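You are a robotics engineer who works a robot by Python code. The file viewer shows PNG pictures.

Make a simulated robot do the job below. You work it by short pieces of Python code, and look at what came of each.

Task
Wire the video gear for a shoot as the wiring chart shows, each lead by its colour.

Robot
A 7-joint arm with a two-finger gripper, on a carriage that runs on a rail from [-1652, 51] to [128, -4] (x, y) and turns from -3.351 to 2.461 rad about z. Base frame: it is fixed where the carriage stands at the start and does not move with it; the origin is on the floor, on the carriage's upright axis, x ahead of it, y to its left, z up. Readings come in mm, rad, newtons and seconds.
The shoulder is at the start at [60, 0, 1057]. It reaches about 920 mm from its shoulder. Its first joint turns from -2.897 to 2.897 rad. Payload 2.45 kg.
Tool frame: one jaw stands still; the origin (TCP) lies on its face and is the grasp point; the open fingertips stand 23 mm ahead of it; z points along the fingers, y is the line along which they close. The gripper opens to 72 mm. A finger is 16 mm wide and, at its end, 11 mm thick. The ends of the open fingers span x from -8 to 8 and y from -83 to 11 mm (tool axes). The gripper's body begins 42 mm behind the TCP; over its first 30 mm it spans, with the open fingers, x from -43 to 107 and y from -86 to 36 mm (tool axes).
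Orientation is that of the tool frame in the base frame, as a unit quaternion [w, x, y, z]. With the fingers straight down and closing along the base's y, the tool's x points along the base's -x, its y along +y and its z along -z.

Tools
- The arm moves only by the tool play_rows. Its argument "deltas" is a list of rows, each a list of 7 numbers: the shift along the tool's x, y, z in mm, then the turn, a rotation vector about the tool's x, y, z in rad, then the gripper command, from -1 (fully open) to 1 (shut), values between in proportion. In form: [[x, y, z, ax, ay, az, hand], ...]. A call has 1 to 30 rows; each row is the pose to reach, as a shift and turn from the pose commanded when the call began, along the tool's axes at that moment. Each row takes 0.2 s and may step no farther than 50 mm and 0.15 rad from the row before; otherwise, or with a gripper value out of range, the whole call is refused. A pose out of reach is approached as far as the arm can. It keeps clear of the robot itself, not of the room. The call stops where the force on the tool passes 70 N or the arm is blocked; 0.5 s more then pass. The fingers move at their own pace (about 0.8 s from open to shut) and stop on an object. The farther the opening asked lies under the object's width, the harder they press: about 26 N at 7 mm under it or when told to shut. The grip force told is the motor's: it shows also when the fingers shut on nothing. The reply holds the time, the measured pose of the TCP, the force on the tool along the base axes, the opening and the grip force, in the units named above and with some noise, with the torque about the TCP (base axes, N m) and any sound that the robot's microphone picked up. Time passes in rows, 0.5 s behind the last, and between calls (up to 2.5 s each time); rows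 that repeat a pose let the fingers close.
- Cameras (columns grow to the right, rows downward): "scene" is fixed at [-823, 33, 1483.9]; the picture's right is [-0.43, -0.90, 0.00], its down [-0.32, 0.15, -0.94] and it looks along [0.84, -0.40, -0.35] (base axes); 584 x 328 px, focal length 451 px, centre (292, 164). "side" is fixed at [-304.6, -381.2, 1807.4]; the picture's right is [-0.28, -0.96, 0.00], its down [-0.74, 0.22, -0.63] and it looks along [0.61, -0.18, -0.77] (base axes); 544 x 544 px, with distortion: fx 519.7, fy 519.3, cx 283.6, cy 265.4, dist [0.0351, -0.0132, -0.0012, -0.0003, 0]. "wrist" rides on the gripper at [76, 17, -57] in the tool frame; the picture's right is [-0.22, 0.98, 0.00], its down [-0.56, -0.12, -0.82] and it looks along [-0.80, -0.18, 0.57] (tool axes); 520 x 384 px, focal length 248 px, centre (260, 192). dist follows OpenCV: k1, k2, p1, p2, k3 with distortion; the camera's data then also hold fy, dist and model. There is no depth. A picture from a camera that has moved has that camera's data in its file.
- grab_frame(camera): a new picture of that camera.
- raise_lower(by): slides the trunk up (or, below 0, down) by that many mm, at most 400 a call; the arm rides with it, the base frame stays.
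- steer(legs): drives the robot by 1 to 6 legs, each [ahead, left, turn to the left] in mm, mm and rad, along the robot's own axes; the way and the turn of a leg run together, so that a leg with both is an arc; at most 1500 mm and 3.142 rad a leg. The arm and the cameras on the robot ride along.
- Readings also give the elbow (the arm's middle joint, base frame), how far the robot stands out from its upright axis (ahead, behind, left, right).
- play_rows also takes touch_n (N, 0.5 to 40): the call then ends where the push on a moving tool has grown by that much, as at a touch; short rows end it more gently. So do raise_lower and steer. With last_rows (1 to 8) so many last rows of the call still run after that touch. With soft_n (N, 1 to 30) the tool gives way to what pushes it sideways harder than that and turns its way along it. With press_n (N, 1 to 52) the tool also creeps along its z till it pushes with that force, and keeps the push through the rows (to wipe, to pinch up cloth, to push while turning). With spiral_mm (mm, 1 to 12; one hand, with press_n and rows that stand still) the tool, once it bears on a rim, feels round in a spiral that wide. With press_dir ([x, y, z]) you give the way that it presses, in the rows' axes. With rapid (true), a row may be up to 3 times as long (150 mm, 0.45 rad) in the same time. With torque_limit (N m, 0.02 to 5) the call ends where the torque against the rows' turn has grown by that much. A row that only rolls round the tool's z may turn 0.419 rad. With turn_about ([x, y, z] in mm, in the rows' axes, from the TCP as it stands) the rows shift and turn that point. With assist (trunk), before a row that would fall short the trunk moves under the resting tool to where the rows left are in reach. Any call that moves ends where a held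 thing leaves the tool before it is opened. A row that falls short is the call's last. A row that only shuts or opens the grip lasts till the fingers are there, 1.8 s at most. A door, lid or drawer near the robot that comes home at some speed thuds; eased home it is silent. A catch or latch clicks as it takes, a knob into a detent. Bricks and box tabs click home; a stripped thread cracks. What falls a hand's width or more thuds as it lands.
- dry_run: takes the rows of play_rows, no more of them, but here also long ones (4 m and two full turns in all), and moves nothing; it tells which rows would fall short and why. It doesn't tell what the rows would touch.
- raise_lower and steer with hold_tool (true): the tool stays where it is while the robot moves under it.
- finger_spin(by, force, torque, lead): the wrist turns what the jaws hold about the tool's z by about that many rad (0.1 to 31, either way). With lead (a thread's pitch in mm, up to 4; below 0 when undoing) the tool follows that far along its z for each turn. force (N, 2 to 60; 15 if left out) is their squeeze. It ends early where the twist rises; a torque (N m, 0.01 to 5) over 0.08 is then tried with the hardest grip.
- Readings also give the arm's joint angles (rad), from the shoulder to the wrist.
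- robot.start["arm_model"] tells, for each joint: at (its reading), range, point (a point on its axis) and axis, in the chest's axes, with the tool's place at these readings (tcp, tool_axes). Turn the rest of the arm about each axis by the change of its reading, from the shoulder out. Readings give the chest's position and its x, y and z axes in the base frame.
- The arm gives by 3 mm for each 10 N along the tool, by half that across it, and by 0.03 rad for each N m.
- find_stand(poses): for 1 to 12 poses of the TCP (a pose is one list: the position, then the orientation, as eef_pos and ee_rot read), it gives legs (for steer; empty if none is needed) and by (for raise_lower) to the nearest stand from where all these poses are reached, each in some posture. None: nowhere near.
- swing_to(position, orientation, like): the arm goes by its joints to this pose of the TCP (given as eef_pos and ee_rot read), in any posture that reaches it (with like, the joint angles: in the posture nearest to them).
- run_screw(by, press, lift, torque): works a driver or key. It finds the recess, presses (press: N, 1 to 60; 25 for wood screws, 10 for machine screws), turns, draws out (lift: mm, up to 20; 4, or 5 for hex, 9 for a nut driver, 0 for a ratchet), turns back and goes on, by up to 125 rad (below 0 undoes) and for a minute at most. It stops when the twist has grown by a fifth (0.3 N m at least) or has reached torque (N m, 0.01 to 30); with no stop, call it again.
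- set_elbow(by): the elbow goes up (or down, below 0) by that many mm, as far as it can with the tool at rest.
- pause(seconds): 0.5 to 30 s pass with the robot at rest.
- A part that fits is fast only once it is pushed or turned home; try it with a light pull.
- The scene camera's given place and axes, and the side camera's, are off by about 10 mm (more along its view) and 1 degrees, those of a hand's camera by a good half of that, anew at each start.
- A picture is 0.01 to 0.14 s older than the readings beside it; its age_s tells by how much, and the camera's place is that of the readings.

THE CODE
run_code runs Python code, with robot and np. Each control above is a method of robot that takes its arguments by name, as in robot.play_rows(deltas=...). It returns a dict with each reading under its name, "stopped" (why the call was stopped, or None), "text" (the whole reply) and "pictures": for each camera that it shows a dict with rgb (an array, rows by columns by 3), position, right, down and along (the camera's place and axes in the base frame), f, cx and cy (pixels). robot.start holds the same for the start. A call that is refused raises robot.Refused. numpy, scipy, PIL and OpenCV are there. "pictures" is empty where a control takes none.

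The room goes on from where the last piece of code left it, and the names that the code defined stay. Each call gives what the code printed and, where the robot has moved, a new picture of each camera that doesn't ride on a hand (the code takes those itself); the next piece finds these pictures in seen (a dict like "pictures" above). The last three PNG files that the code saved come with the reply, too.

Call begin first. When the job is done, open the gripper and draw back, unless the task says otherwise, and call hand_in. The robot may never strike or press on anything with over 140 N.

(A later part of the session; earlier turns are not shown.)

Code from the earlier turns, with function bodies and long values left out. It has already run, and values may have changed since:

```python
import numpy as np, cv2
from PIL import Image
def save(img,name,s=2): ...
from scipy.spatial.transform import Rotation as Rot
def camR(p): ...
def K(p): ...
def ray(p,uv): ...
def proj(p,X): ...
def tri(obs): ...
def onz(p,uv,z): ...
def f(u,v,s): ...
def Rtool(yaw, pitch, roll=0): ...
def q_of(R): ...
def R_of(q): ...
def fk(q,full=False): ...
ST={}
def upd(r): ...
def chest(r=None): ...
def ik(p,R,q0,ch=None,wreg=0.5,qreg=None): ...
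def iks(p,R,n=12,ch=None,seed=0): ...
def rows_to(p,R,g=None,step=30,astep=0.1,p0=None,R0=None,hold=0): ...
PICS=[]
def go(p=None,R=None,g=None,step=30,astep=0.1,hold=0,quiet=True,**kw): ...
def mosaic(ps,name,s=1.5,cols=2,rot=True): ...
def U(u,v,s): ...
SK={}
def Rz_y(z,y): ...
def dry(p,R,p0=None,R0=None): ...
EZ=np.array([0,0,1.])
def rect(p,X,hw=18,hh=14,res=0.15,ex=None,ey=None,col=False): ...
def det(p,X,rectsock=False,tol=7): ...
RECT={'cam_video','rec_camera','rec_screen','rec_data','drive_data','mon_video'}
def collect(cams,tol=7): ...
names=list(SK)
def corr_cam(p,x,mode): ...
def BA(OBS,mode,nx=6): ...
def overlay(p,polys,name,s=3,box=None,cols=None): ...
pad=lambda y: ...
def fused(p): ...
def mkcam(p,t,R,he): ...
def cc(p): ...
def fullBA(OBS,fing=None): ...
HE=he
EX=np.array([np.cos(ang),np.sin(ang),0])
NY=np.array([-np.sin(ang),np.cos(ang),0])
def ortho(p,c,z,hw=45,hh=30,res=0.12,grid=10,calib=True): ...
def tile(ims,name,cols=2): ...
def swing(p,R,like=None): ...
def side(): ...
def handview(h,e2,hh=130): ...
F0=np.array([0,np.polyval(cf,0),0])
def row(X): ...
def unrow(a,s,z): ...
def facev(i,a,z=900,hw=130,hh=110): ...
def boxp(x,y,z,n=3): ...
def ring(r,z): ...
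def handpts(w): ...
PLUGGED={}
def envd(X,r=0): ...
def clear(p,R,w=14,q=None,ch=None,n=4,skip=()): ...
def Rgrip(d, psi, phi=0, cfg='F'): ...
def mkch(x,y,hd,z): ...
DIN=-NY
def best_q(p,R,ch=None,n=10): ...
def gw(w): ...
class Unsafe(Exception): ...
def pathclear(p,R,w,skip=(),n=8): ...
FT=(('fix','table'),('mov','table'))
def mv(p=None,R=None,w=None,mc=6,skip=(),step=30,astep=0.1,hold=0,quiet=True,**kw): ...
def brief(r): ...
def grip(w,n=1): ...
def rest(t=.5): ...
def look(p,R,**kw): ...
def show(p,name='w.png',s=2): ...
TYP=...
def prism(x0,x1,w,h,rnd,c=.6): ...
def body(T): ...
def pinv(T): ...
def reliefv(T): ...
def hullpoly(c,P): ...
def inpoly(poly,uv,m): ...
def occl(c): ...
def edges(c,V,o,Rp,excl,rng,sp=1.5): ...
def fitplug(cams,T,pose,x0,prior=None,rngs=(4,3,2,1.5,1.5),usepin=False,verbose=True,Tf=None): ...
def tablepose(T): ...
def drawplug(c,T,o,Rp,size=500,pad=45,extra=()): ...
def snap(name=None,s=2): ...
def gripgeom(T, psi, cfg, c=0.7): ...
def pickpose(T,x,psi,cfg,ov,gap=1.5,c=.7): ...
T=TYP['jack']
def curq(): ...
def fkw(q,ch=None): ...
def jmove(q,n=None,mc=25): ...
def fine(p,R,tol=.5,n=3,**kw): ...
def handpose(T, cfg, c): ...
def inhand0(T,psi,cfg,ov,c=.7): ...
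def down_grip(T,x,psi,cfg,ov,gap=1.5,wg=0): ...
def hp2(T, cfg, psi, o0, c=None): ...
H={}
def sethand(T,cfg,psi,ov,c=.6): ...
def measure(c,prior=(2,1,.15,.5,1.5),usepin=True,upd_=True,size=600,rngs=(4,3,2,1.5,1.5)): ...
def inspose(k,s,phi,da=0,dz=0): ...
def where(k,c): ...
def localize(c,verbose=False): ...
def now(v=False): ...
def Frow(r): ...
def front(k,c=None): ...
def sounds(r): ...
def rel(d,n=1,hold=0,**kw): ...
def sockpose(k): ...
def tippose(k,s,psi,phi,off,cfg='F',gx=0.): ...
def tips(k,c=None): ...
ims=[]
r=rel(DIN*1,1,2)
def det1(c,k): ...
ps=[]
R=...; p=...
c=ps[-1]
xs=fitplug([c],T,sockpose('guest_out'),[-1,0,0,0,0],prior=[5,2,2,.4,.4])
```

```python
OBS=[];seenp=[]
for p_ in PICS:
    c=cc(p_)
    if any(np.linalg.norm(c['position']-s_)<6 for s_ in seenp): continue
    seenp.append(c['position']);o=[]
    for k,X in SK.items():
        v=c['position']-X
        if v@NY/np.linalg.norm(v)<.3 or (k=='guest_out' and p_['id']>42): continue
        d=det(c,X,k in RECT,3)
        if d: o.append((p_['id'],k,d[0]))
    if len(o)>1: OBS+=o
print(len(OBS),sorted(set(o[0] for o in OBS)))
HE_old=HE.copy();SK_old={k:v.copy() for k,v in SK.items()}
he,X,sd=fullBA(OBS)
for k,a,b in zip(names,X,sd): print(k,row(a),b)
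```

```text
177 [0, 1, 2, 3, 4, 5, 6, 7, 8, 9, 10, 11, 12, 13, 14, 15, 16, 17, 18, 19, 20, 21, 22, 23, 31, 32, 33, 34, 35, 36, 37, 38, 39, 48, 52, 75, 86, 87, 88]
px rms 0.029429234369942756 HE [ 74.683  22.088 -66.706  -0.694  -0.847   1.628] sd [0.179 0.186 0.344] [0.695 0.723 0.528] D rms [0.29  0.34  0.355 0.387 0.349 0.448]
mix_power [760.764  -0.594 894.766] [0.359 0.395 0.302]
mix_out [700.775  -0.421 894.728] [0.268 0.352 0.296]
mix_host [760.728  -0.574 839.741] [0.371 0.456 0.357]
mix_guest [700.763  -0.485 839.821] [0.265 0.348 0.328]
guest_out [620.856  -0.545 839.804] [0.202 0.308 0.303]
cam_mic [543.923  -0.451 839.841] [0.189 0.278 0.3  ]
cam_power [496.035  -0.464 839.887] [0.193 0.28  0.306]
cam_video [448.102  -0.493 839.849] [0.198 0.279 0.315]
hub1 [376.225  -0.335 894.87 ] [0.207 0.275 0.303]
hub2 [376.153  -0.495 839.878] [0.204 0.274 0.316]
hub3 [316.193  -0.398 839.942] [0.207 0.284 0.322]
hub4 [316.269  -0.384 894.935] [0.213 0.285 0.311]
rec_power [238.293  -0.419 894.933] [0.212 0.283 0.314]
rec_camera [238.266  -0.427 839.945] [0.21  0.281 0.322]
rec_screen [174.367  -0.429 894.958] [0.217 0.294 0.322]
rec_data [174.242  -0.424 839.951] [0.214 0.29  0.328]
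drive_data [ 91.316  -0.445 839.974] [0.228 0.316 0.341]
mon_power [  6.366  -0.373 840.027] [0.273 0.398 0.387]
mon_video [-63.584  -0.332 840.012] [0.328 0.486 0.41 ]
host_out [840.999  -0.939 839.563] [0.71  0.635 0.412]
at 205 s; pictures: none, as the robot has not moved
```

```python
HE=he;F0=F0-NY*.45
for k,a in zip(names,X):
    w_=row(a);SK[k]=unrow(w_[0],0,w_[2])
SK['host_out']=unrow(840.5,0,839.8)
mv(unrow(560,220,1000),Rgrip(DIN,35,60),w=20)
hd=ST['r']['robot x, y, heading'][2];d=Rot.from_rotvec([0,0,-hd]).as_matrix()@np.array([1780,-55,0])/1780.8
r=upd(robot.steer(legs=[[float(d[0]*12),float(d[1]*12),0]]));print(r['text'])
r=upd(robot.steer(legs=[[0,0,-0.165]]));print(r['text'])
```

```text
time_s: 207.0
eef_pos: [569.2, -511.7, 1000.2]
ee_rot: [0.021, -0.368, 0.713, -0.596]
ft_force: [-0.6, 0.3, 0.9]
moment: [0.01, 0.0, 0.01]
gripper_width: 20.1
gripper_force: 0.1
joint angles: [-0.278, 0.817, -0.651, 2.063, 0.38, -0.962, -1.332]
elbow: [468.2, -159.6, 1310.5]
trunk travel left (down, up): [-539.0, 51.0]
robot x, y, heading: [125.7, -5.2, -0.603]
stands out: [688.0, 1739.0, 222.0, 1175.0]
chest position: [124.4, -4.9, 1056.1]
chest axes: [[0.8247, -0.5655, -0.0001], [0.5655, 0.8247, 0.0001], [0.0001, -0.0001, 1.0]]
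time_s: 208.2
eef_pos: [481.2, -576.5, 1000.8]
ee_rot: [-0.028, -0.31, 0.74, -0.596]
ft_force: [-0.3, 0.7, 0.1]
moment: [0.0, -0.01, -0.01]
gripper_width: 20.1
gripper_force: 0.0
joint angles: [-0.278, 0.817, -0.649, 2.063, 0.379, -0.962, -1.33]
elbow: [437.2, -216.4, 1311.8]
trunk travel left (down, up): [-539.0, 51.0]
robot x, y, heading: [120.1, -2.8, -0.766]
stands out: [688.0, 1560.0, 233.0, 1419.0]
chest position: [124.4, -4.8, 1056.1]
chest axes: [[0.7229, -0.6909, 0.0], [0.6909, 0.7229, 0.0], [0.0, 0.0, 1.0]]
at 208 s; pictures: scene, side
```

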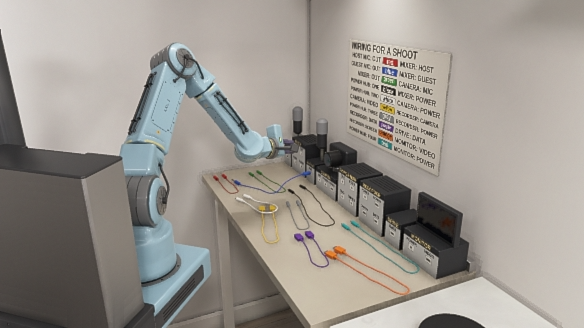

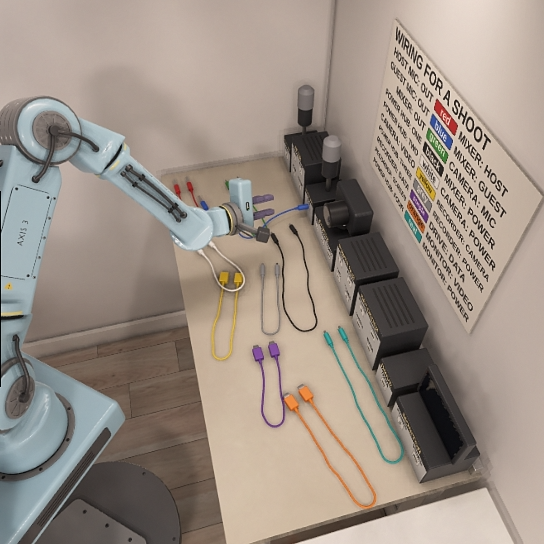

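```python
r=upd(robot.raise_lower(by=-165,hold_tool=True));print(r['text'])
for s in (80,60,50,46,44):
    p,R=tippose('host_out',s,45,80,6.3)
    print(s,robot.dry_run(deltas=rows_to(p,R,step=2000,astep=7))['text'])
    q,e=ik(p,R,[0,1.2,0,.8,0,-.3,-.7],qreg=np.array([0,1.4,0,.5,0,-.2,-.7]));print(q,round(e,2),clear(p,R,13,q,n=5))
```

```text
time_s: 211.2
eef_pos: [481.2, -575.8, 1002.7]
ee_rot: [-0.028, -0.31, 0.74, -0.596]
ft_force: [-0.1, -0.2, 0.8]
moment: [0.05, 0.02, -0.01]
gripper_width: 20.1
gripper_force: 0.2
joint angles: [-0.387, 0.489, -0.784, 1.962, 0.171, -0.504, -1.564]
elbow: [356.8, -147.1, 1238.8]
trunk travel left (down, up): [-374.0, 216.0]
robot x, y, heading: [120.1, -2.8, -0.766]
stands out: [688.0, 1560.0, 233.0, 1419.0]
chest position: [125.3, -4.0, 891.7]
chest axes: [[0.7229, -0.691, 0.0], [0.691, 0.7229, 0.0], [0.0, 0.0, 1.0]]
80 every row is in reach
[-0.238  1.354 -0.637  0.731  0.234 -0.329 -1.124] 0.0 [(7.7, 'wrist', 'table'), (11.3, 'palm', 'table'), (11.8, 'flange', 'table'), (12.6, 'fore', 'table'), (15.1, 'cam', 'table')]
60 every row is in reach
[-0.177  1.415 -0.652  0.568  0.168 -0.235 -1.091] 0.0 [(7.7, 'wrist', 'table'), (11.3, 'palm', 'table'), (11.8, 'flange', 'table'), (12.6, 'fore', 'table'), (15.1, 'cam', 'table')]
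50 every row is in reach
[-0.138  1.461 -0.675  0.445  0.116 -0.162 -1.051] 0.0 [(7.7, 'wrist', 'table'), (11.3, 'palm', 'table'), (11.8, 'flange', 'table'), (12.6, 'fore', 'table'), (15.1, 'cam', 'table')]
46 every row is in reach
[-0.116  1.489 -0.696  0.371  0.078 -0.116 -1.014] 0.01 [(7.7, 'wrist', 'table'), (11.3, 'palm', 'table'), (11.8, 'flange', 'table'), (12.6, 'fore', 'table'), (15.1, 'cam', 'table')]
44 every row is in reach
[-0.101  1.509 -0.713  0.316  0.04  -0.082 -0.975] 0.01 [(7.7, 'wrist', 'table'), (11.3, 'palm', 'table'), (11.8, 'flange', 'table'), (12.6, 'fore', 'table'), (15.1, 'cam', 'table')]
at 211 s; pictures: scene, side
```

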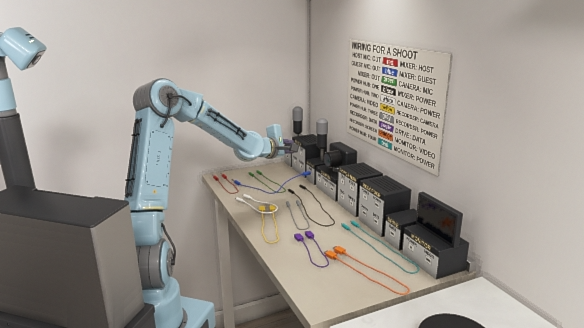

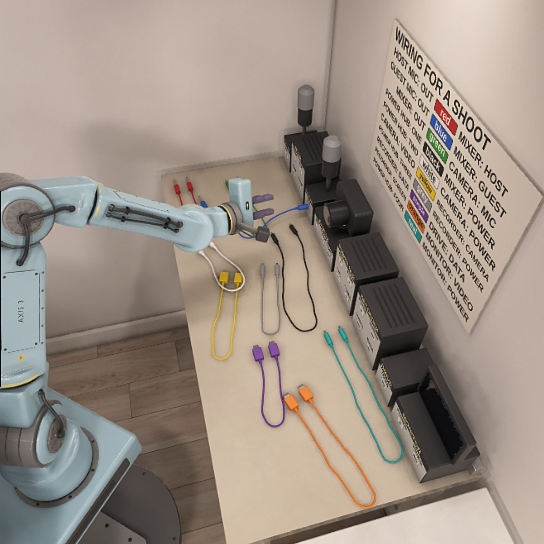

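```python
p,R=tippose('host_out',110,45,80,6.3);mv(p+[0,0,60],R,w=13);print(curq(),ST['r']['elbow'])
for s in (80,60,50,46,43,40):
    p,R=tippose('host_out',s,45,80,6.3);r=mv(p+[0,0,30],R,step=8);c=now()
    print(s,c['tp']-p-[0,0,30],np.degrees(Rot.from_matrix(c['tR']@R.T).as_rotvec()),curq(),r['elbow'],r['chest position'],sounds(r),r['ft_force'])
show(c)
```

```text
[-0.272  1.173 -0.506  0.908  0.274 -0.347 -1.307] [500.8, -245.3, 1016.4]
80 [ 2.191 -0.203 -1.052] [ 0.11  -0.064 -0.11 ] [-0.197  1.292 -0.494  0.724  0.246 -0.291 -1.302] [495.2, -275.4, 969.0] [125.4, -4.0, 891.7] [] [0.4, -0.3, 0.9]
60 [-0.515  1.245 -0.66 ] [-0.263  0.133  0.27 ] [-0.136  1.34  -0.456  0.586  0.164 -0.216 -1.304] [487.8, -295.0, 950.3] [125.3, -4.1, 891.7] [] [-0.3, -0.3, -0.3]
50 [2.483 0.999 0.621] [ 0.319 -0.094 -0.258] [-0.106  1.398 -0.482  0.442  0.164 -0.115 -1.316] [476.8, -308.2, 927.1] [125.3, -4.0, 891.7] [] [0.5, -0.2, 0.5]
46 [ 0.602  0.316 -0.629] [-0.349  0.231  0.336] [-0.08   1.421 -0.442  0.386  0.119 -0.094 -1.33 ] [474.9, -315.7, 917.7] [125.4, -4.1, 891.7] [] [-0.1, 0.1, -1.0]
43 [ 0.565  0.928 -0.605] [ 0.218 -0.06  -0.177] [-0.075  1.45  -0.496  0.316  0.148 -0.04  -1.323] [470.1, -313.7, 905.8] [125.3, -4.0, 891.7] [] [0.2, 0.1, 0.9]
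40 [-0.942  1.002  1.291] [ 0.012 -0.485 -0.182] [-0.066  1.459 -0.501  0.293  0.148 -0.033 -1.318] [470.0, -320.3, 902.8] [125.4, -4.0, 891.7] [] [-0.3, 0.2, 0.1]
at 220 s; pictures: scene, side, w.png
```

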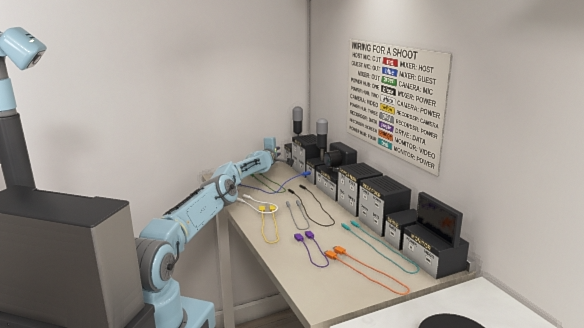

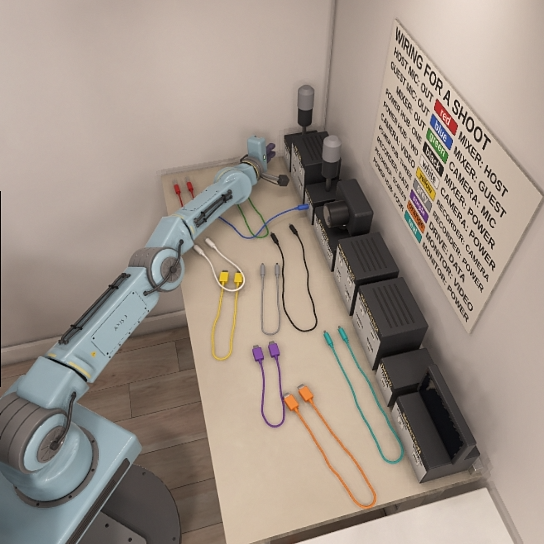

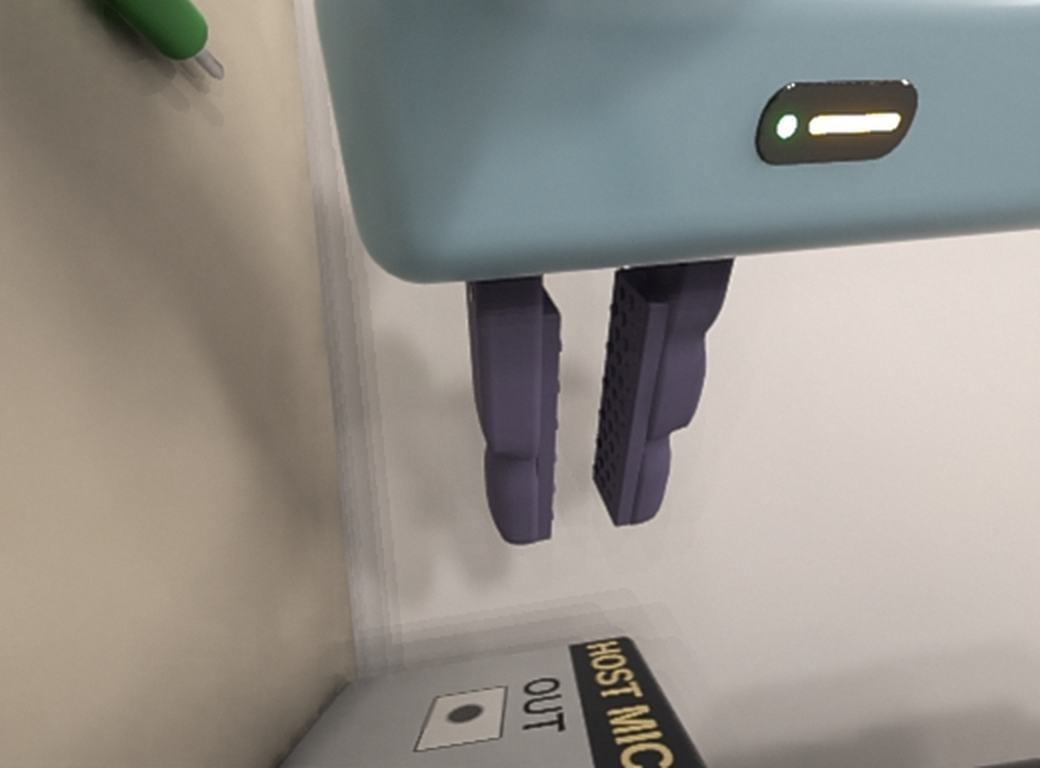

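```python
p,R=tippose('host_out',120,45,80,6.3);mv(p+[0,0,50],R,step=15);mv(p+[-60,60,130],R)
xr=[833.1,-411.15,2.63];T=TYP['jack'];PSI=46
p,R=pickpose(T,xr,PSI,'F',5);print(clear(p,R,20,skip=FT))
print(dry(p+[0,0,120],R));mv(p+[-20,0,120],R,w=20);print(curq(),ST['r']['elbow'])
k=look(p+[0,0,25],R);c=cc(k);show(k);print(curq(),ST['r']['elbow'],clear(p,R,20,curq(),skip=FT))
x=fitplug([c],T,tablepose(T),xr,usepin=True)
tile([drawplug(c,T,*tablepose(T)(x),size=700)],'a.png',1)
```

```text
t=221.9 p=[829.9, -606.0, 884.9] F=[-0.6, 0.8, -0.1] M=[0.01, -0.04, -0.01] w=12.7 gf=0.0
[(24.4, 'palm', 'table'), (26.7, 'motor', 'table'), (56.0, 'flange', 'table'), (60.7, 'cam', 'wall')]
True
t=227.8 p=[772.6, -419.6, 945.4] F=[-0.5, 0.7, 0.6] M=[-0.01, 0.03, 0.0] w=19.6 gf=0.1
[-0.379  0.789 -0.55   1.241 -1.632 -1.077 -1.112] [449.3, -181.3, 1153.4]
[-0.363  0.927 -0.489  1.269 -1.52  -0.942 -1.316] [478.0, -197.5, 1102.8] [(24.4, 'palm', 'table'), (26.7, 'motor', 'table'), (56.0, 'flange', 'table'), (60.7, 'cam', 'wall')]
fit [ 832.798 -412.555    2.844] n 155 med px 0.16
at 229 s; pictures: scene, side, w.png, a.png
```

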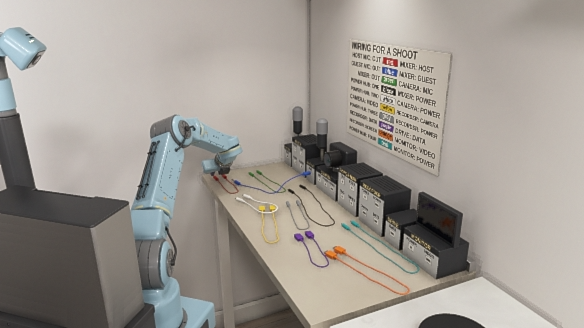

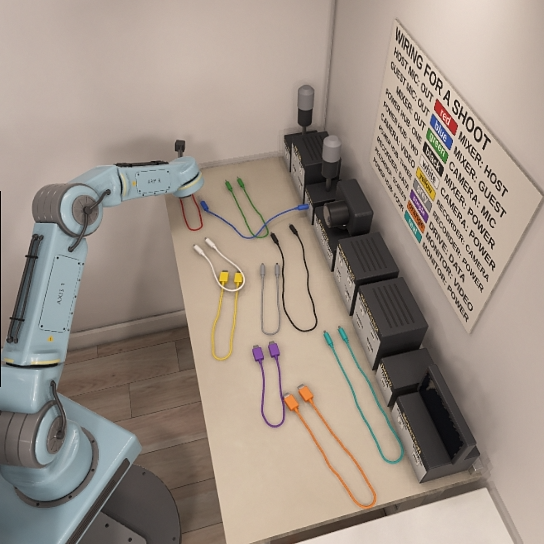

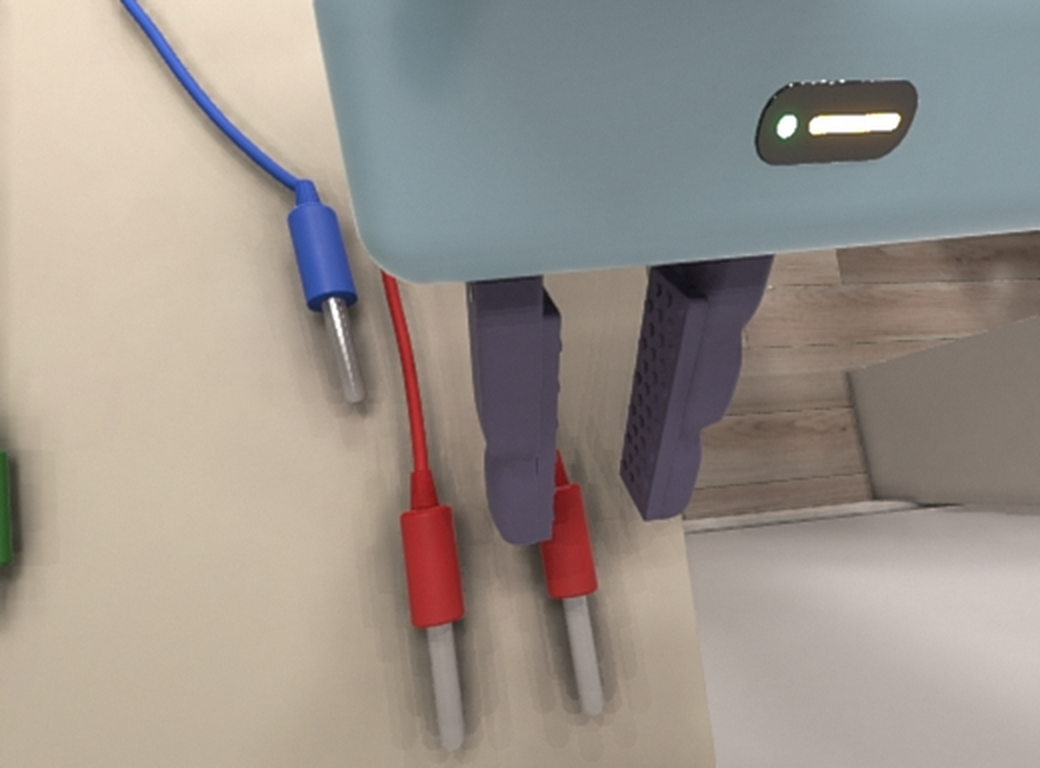

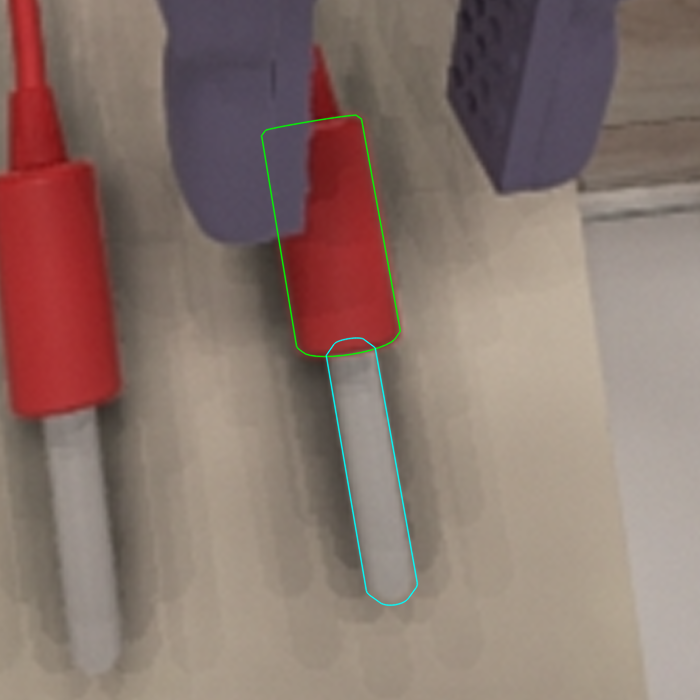

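```python
ok,c0=down_grip(T,x,PSI,'F',5.5)
sethand(T,'F',PSI,5.5)
if ok:
    c1=now();i1=measure(c1);mv(ST['p']+[0,0,35],skip=FT,step=8);c2=now();i2=measure(c2,prior=(2,1,.15,1,1.5));brief(ST['r']);tile([i1,i2],'a.png')
```

```text
t=234.3 p=[794.6, -423.1, 821.9] F=[0.2, -0.6, 0.4] M=[0.01, 0.02, 0.0] w=19.6 gf=0.0 stopped in row 10: the force on the tool changed by as much as was asked; the commanded pose now lies on the row's line, as far along as the tool got
touch [ 0.266  0.155 -1.514] True [0.2, -0.6, 0.4]
t=235.5 p=[793.7, -422.8, 823.2] F=[-0.6, -0.7, 0.3] M=[0.0, -0.01, 0.04] w=12.5 gf=26.5 mean force: [-0.14, -0.07, 0.13]
fit [ 0.531 -0.264 -0.     2.218  1.082] n 173 med px 0.08
fit [ 0.528 -0.272  0.02   2.125  1.079] n 173 med px 0.11
t=236.8 p=[795.4, -423.4, 858.6] F=[-0.8, -0.1, 0.3] M=[0.0, 0.01, 0.02] w=12.5 gf=25.9
at 237 s; pictures: scene, side, a.png
```

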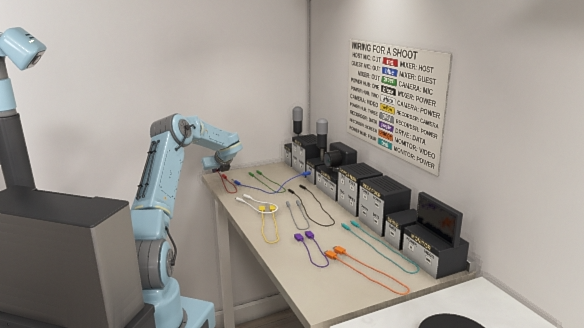

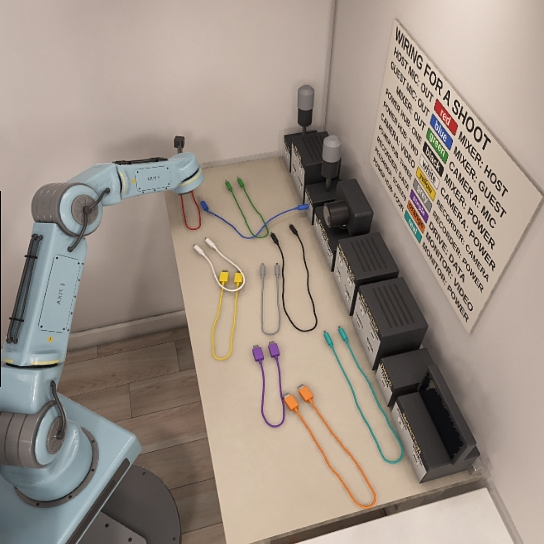

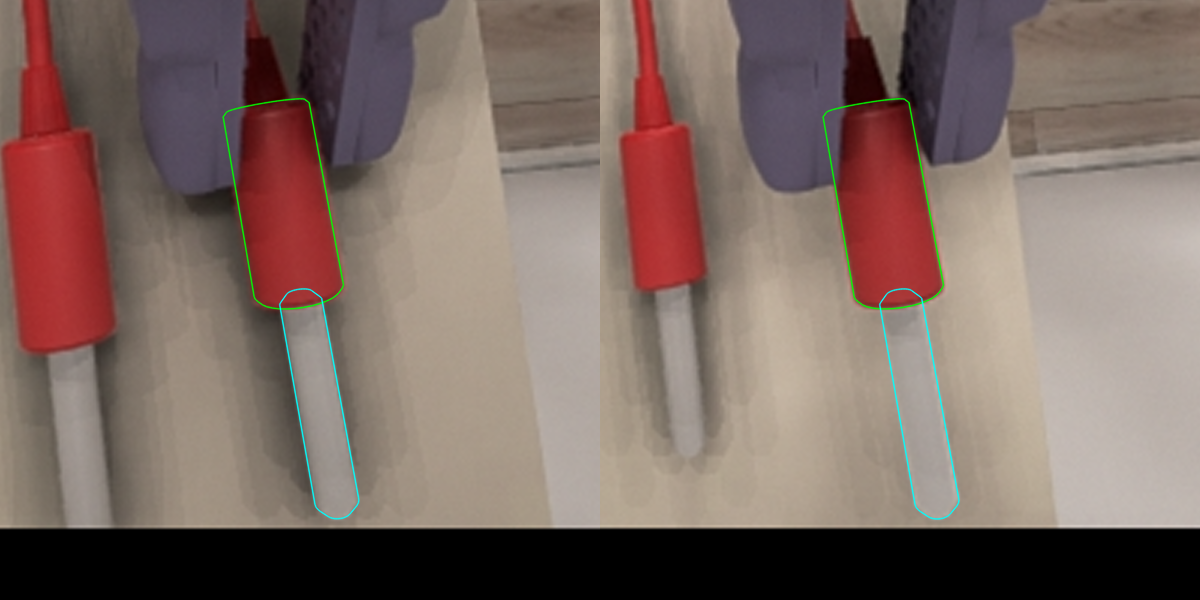

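```python
ims=[]
for c in (c0,c1,c2):
    for pr,up in (((2,2,.15,.05,1.5),True),((2,2,.15,5,1.5),True),((2,2,.15,5,1.5),False)):
        ps=hp2(T,'F',PSI,H['o0'],c);x_=fitplug([c],T,ps,np.zeros(5),prior=pr,usepin=up)
    ims.append(cv2.resize(np.ascontiguousarray(c['rgb'][::-1,::-1][225:384,255:335]),None,fx=6,fy=6,interpolation=cv2.INTER_CUBIC))
tile(ims,'a.png',3)
```

```text
fit [ 0.025  2.063 -0.046  0.002 -0.198] n 193 med px 0.16
fit [ 0.065  2.081 -0.026  1.728  0.194] n 193 med px 0.14
fit [ 0.029  2.071 -0.02  -0.208 -0.32 ] n 94 med px 0.21
fit [ 0.491 -0.283 -0.005  0.     0.585] n 170 med px 0.11
fit [ 0.535 -0.266  0.003  2.296  1.104] n 173 med px 0.08
fit [ 0.494 -0.232  0.001 -0.423  0.239] n 75 med px 0.1
fit [ 0.494 -0.272  0.014 -0.001  0.562] n 170 med px 0.06
fit [ 0.521 -0.267  0.017  2.025  1.043] n 173 med px 0.11
fit [ 0.479 -0.274  0.007 -1.489  0.185] n 75 med px 0.05
at 237 s; pictures: a.png
```

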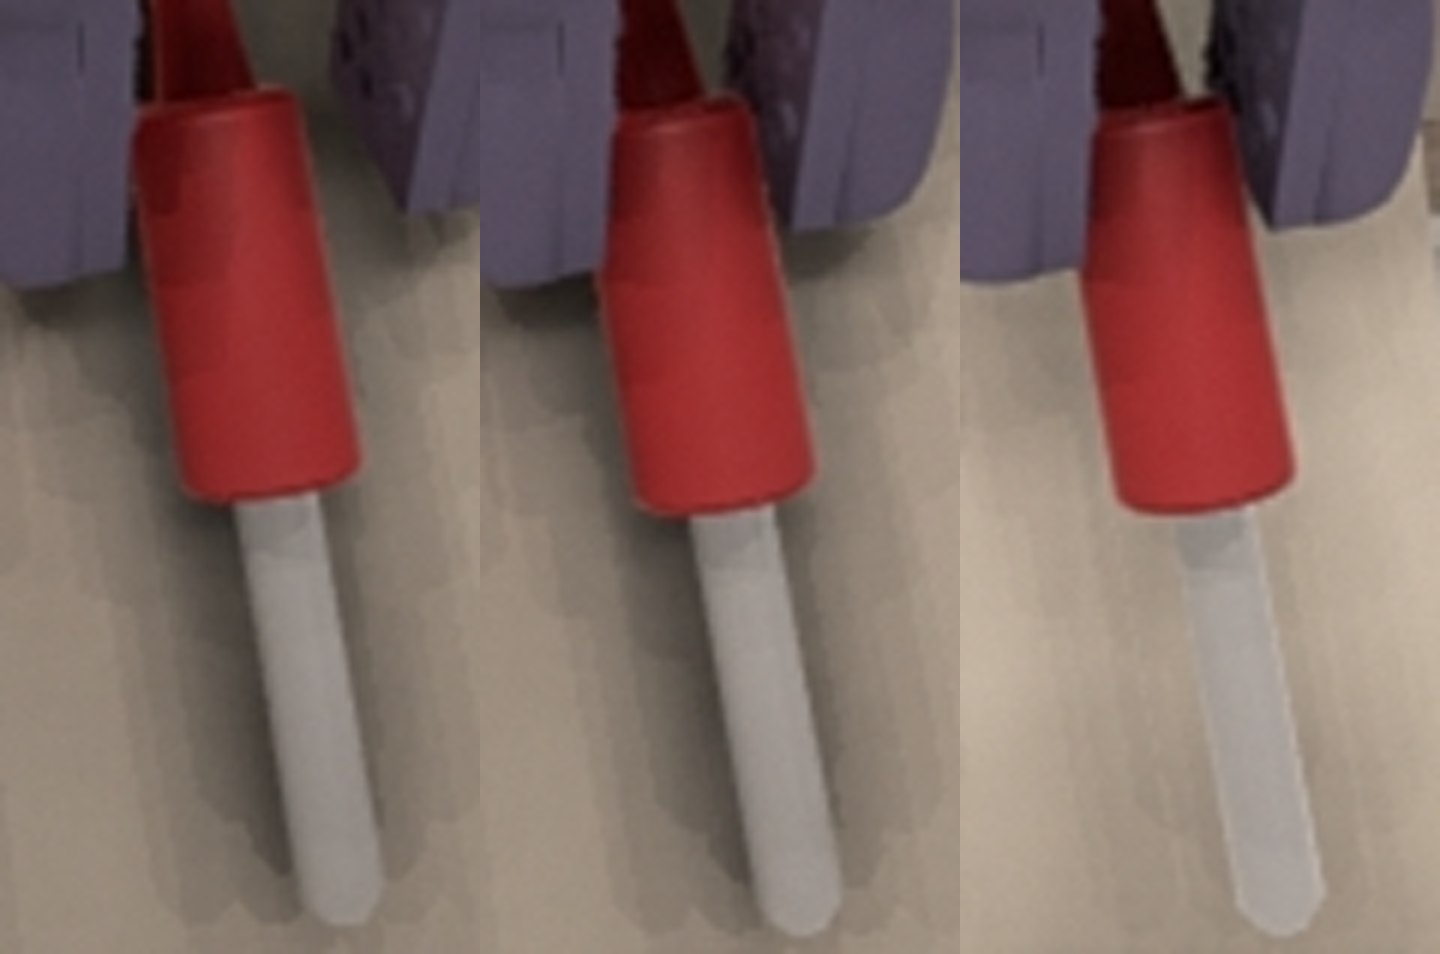

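```python
def measure(c,prior=(2,1.5,.05,.05,1.5),usepin=True,upd_=True,size=600,rngs=(4,3,2,1.5,1.5),x0=None):
    ps=hp2(H['T'],H['cfg'],H['psi'],H['o0'],c);x=fitplug([c],H['T'],ps,H['x'] if x0 is None else x0,prior=prior,usepin=usepin,rngs=rngs)
    if upd_: H['x']=x;H['o'],H['R']=hp2(H['T'],H['cfg'],H['psi'],H['o0'])(x)
    return drawplug(c,H['T'],*ps(x),size=size)
measure(c2,x0=[.5,-.27,0,.2,.6])
mv(ST['p']+[-25,-20,50])
PHI=80
p,R=inspose('host_out',110,PHI,-15,45);print(dry(p,R));mv(p,R,step=15,astep=.08);print(curq())
p,R=inspose('host_out',60,PHI,0,15);mv(p,R,step=10);brief(ST['r']);c=now();i1=measure(c,upd_=False)
p,R=inspose('host_out',42,PHI);mv(p,R,step=5);c=fine(p,R);where('host_out',c);brief(rest());print(curq(),ST['r']['elbow'],clear(c['tp'],c['tR'],13,curq()))
i2=measure(c,upd_=False);tile([i1,i2],'a.png');show(c)
```

```text
fit [ 0.499 -0.274  0.002  0.199  0.629] n 171 med px 0.06
True
t=243.5 p=[811.9, -588.0, 879.1] F=[-0.2, 0.7, -0.7] M=[0.01, 0.0, 0.04] w=12.5 gf=25.5
[-0.26   1.094 -0.363  1.1    0.326 -0.506 -1.4  ]
t=245.2 p=[826.0, -639.9, 851.6] F=[0.2, -1.2, -0.9] M=[0.05, -0.04, 0.05] w=12.5 gf=25.9
fit [ 0.559 -0.198  0.003  0.199  0.817] n 170 med px 0.19
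host_out front(a,s,z) [ 1.08  41.972 -0.108] tip [ 1.166 11.974 -0.44 ] tilt deg [ 0.163 -0.632]
t=248.9 p=[824.4, -657.8, 836.3] F=[0.1, 0.2, -0.5] M=[-0.03, 0.01, -0.01] w=12.5 gf=26.2 mean force: [-0.19, 0.2, -0.18]
[-0.129  1.358 -0.38   0.62   0.251 -0.271 -1.414] [483.7, -294.9, 941.2] [(12.1, 'wrist', 'table'), (13.3, 'palm', 'table'), (14.1, 'fore', 'table'), (14.2, 'flange', 'table')]
fit [ 0.568 -0.2    0.003  0.199  0.81 ] n 170 med px 0.19
at 249 s; pictures: scene, side, a.png, w.png
```

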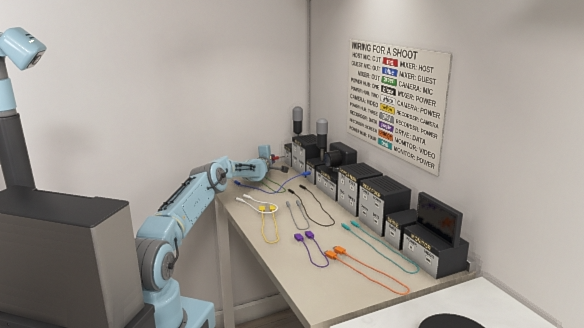

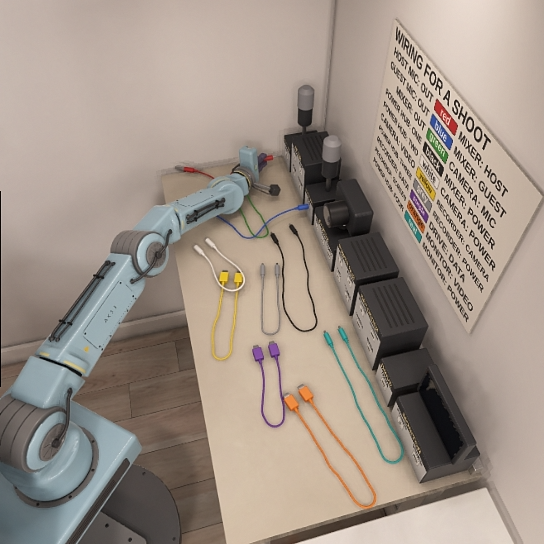

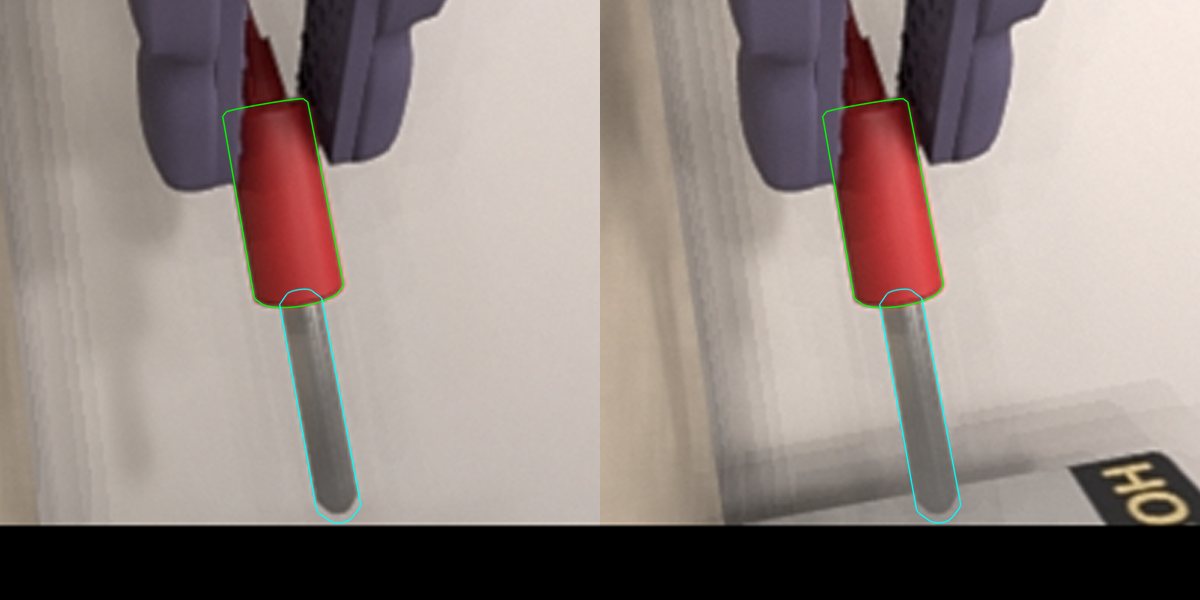

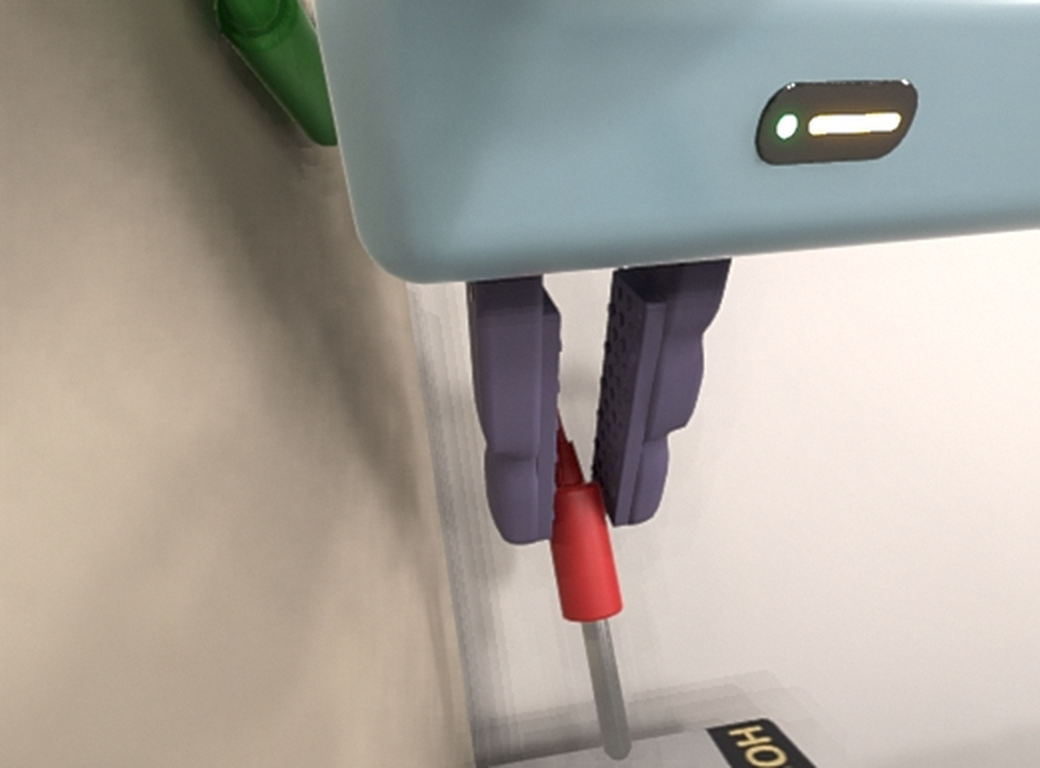

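```python
def tipest(k,c):
    o=c['tp']+c['tR']@H['o'];d=(c['tR']@H['R'])[:,0];return row(o+d*H['T']['pin'])-row(SK[k])
def relR(d,Rt=None,gain=1.,n=1,hold=0,cur=None,**kw):
    # shift the plug's tip by d, turning about it toward Rt
    v=ST['R'].T@np.array(d,float);a=np.zeros(3)
    if Rt is not None: a=gain*Rot.from_matrix((ST['R'] if cur is None else cur).T@Rt).as_rotvec()
    tp=H['o']+H['R'][:,0]*H['T']['pin'];v=v+tp-Rot.from_rotvec(a).as_matrix()@tp
    rows=[[*map(float,v*(i+1)/n),*map(float,a*(i+1)/n),ST['g']] for i in range(n)];rows+=[rows[-1]]*hold
    return upd(robot.play_rows(deltas=rows,**kw))
def approach(k,phi,s_end=2.0,step=2.,off=(0,0),v=True):
    _,Rt=inspose(k,0,phi);c=now()
    for i in range(14):
        e=tipest(k,c)-[off[0],0,off[1]];adv=np.clip(e[1]-s_end,0,step);g=.8 if i==0 else .5
        if v: print('  appr',e,np.degrees(Rot.from_matrix(c['tR']@Rt.T).as_rotvec()))
        if adv<.7 and np.hypot(e[0],e[2])<.6 and i>1: break
        r=relR(DIN*adv-g*(EX*e[0]+EZ*e[2]),Rt,g*.8,2,0,c['tR']);c=now()
        if np.linalg.norm(Frow(r))>4: print('force',Frow(r));break
    return c
PHI=81
c=approach('host_out',PHI,1.5);show(c);print(curq(),clear(c['tp'],c['tR'],13,curq()))
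```

```text
appr [-0.75  12.451 -0.28 ] [ 0.051  1.045 -0.322]
  appr [-0.209 10.811  1.719] [-0.465  0.098  0.064]
  appr [0.089 8.481 0.195] [-0.35   0.208 -0.005]
  appr [ 0.026  5.934 -0.059] [0.067 0.06  0.019]
  appr [-0.502  4.832  0.472] [ 0.082  0.033 -0.04 ]
  appr [-0.729  1.725 -0.184] [ 0.071 -0.024 -0.006]
  appr [-0.583  1.833 -0.132] [ 0.074 -0.024 -0.003]
[-0.096  1.405 -0.368  0.508  0.218 -0.222 -1.407] [(7.4, 'wrist', 'table'), (11.6, 'flange', 'table'), (11.7, 'palm', 'table'), (12.6, 'cam', 'table')]
at 254 s; pictures: scene, side, w.png
```

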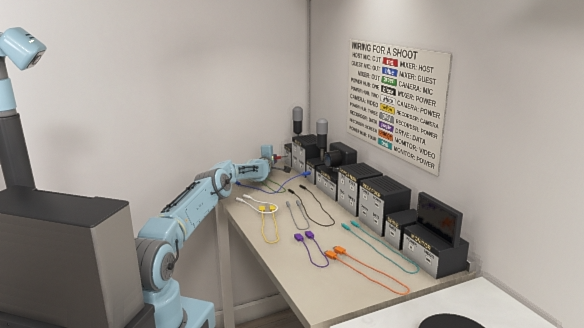

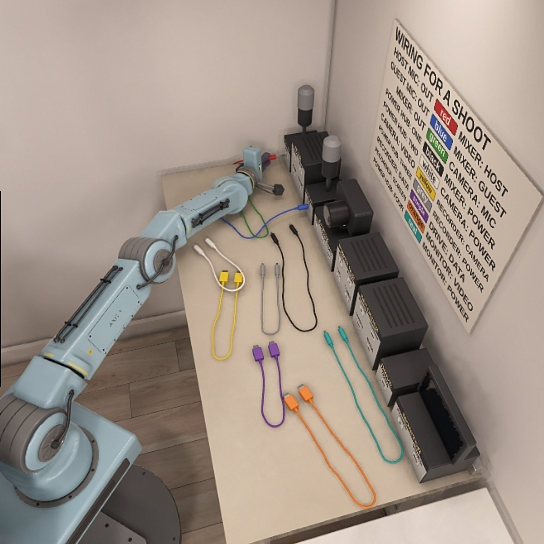

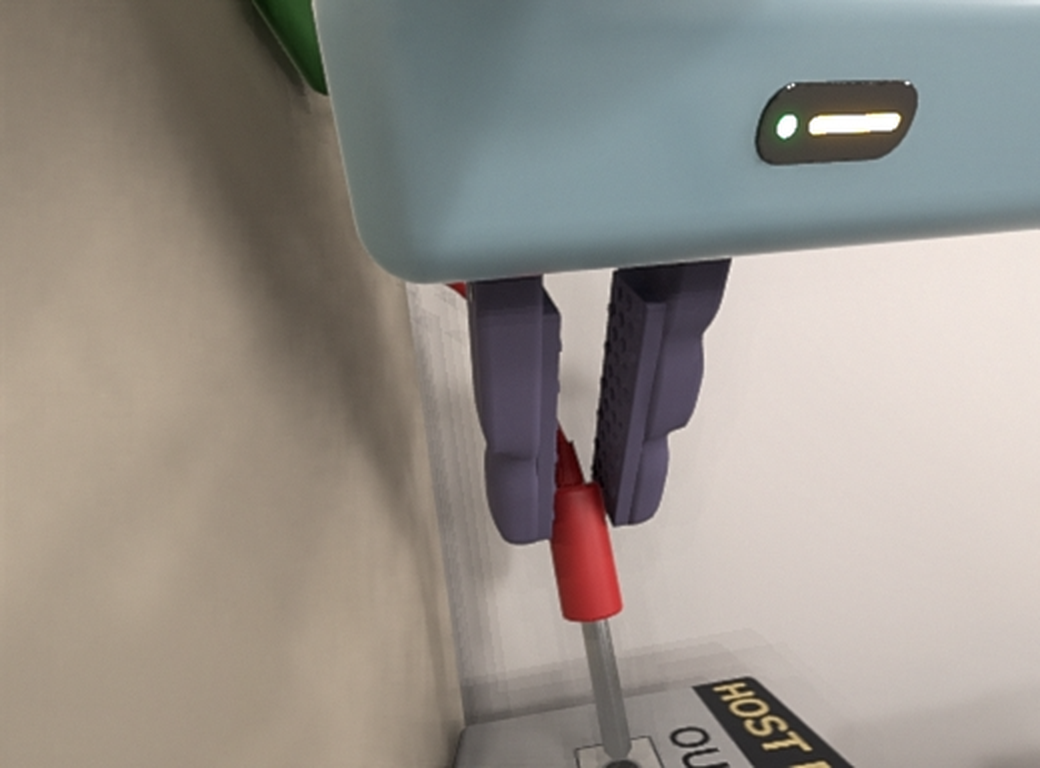

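```python
SND=[]
def upd(r):
    if 'eef_pos' in r:
        ST['p']=np.array(r['eef_pos'],float);ST['R']=R_of(r['ee_rot']);ST['r']=r
        for l in r['text'].split('\n'):
            if l.startswith('heard'): SND.append((r['time_s'],l));print('  SOUND',r['time_s'],l)
    return r
def crop(p,box,s): x0,y0,x1,y1=box;return cv2.resize(np.ascontiguousarray(p['rgb'][y0:y1,x0:x1]),None,fx=s,fy=s,interpolation=cv2.INTER_CUBIC)
Image.fromarray(crop(seen['side'],(130,120,330,320),6)).save('a.png');Image.fromarray(crop(seen['scene'],(180,120,340,280),6)).save('b.png')
print(Frow(rest(1)))
```

```text
[ 0.146  0.125 -0.07 ]
at 257 s; pictures: scene, side, a.png, b.png
```

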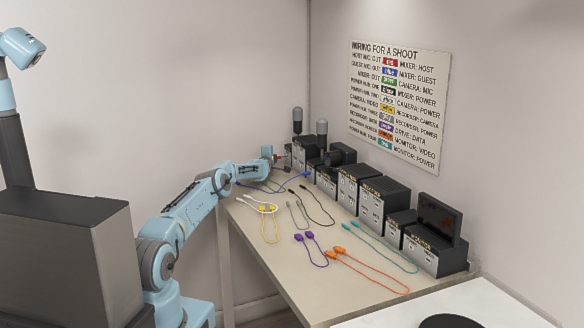

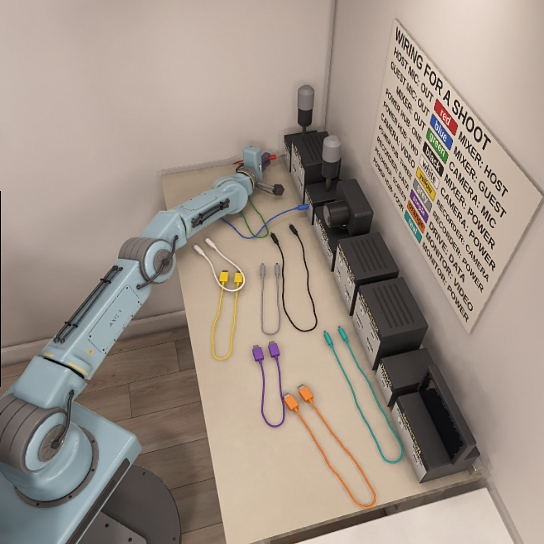

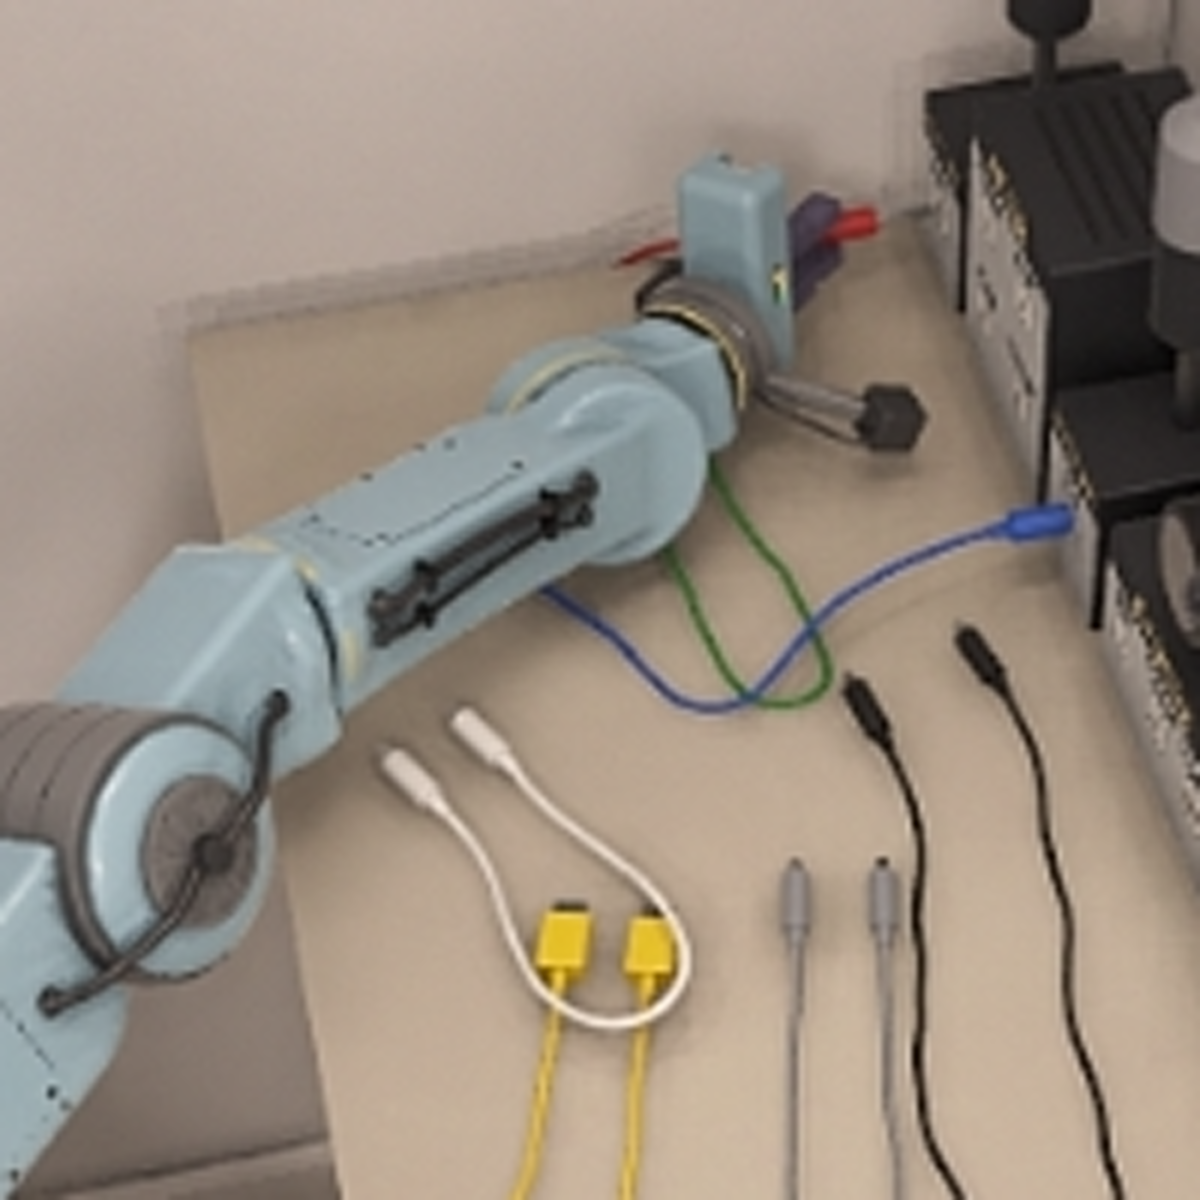

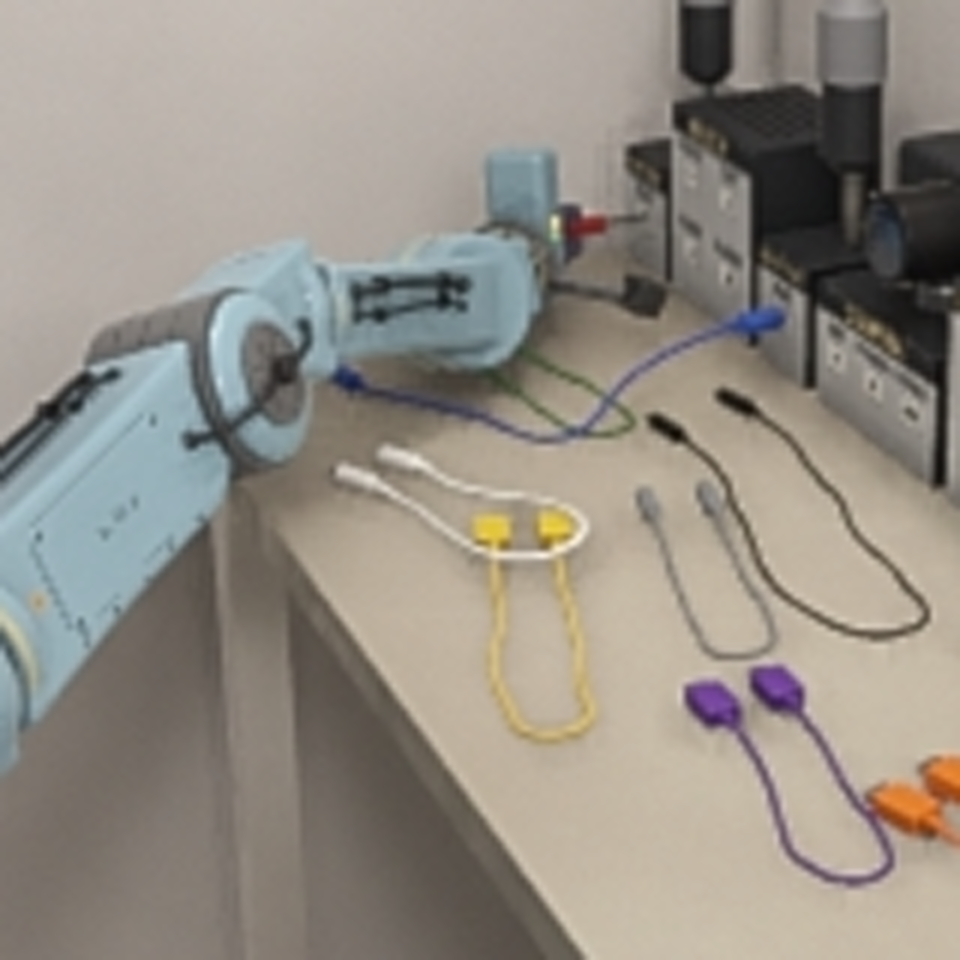

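```python
Rins=ST['R'].copy()
rel(NY*40+EZ*8,4);p0=ST['p'].copy()
for d in ([12,70,60],[15,110,160],[15,130,260]):
    r=mv(p0+d,Rins,step=10,touch_n=3);print(r['stopped'],r['ft_force'],curq())
    if r['stopped']: break
```

```text
None [-0.1, 0.3, 0.2] [-0.36   1.086 -0.466  1.08   0.414 -0.44  -1.414]
None [0.2, 0.5, -0.6] [-0.464  0.934 -0.562  1.107  0.452 -0.264 -1.522]
t=271.0 p=[843.6, -504.3, 1070.8] F=[0.0, -0.4, -2.7] M=[-0.01, 0.08, -0.01] w=12.0 gf=25.7 stopped in row 9: the force on the tool changed by as much as was asked; the commanded pose now lies on the row's line, as far along as the tool got
stopped in row 9: the force on the tool changed by as much as was asked; the commanded pose now lies on the row's line, as far along as the tool got [0.0, -0.4, -2.7] [-0.513  0.878 -0.654  1.044  0.426 -0.098 -1.552]
at 271 s; pictures: scene, side
```

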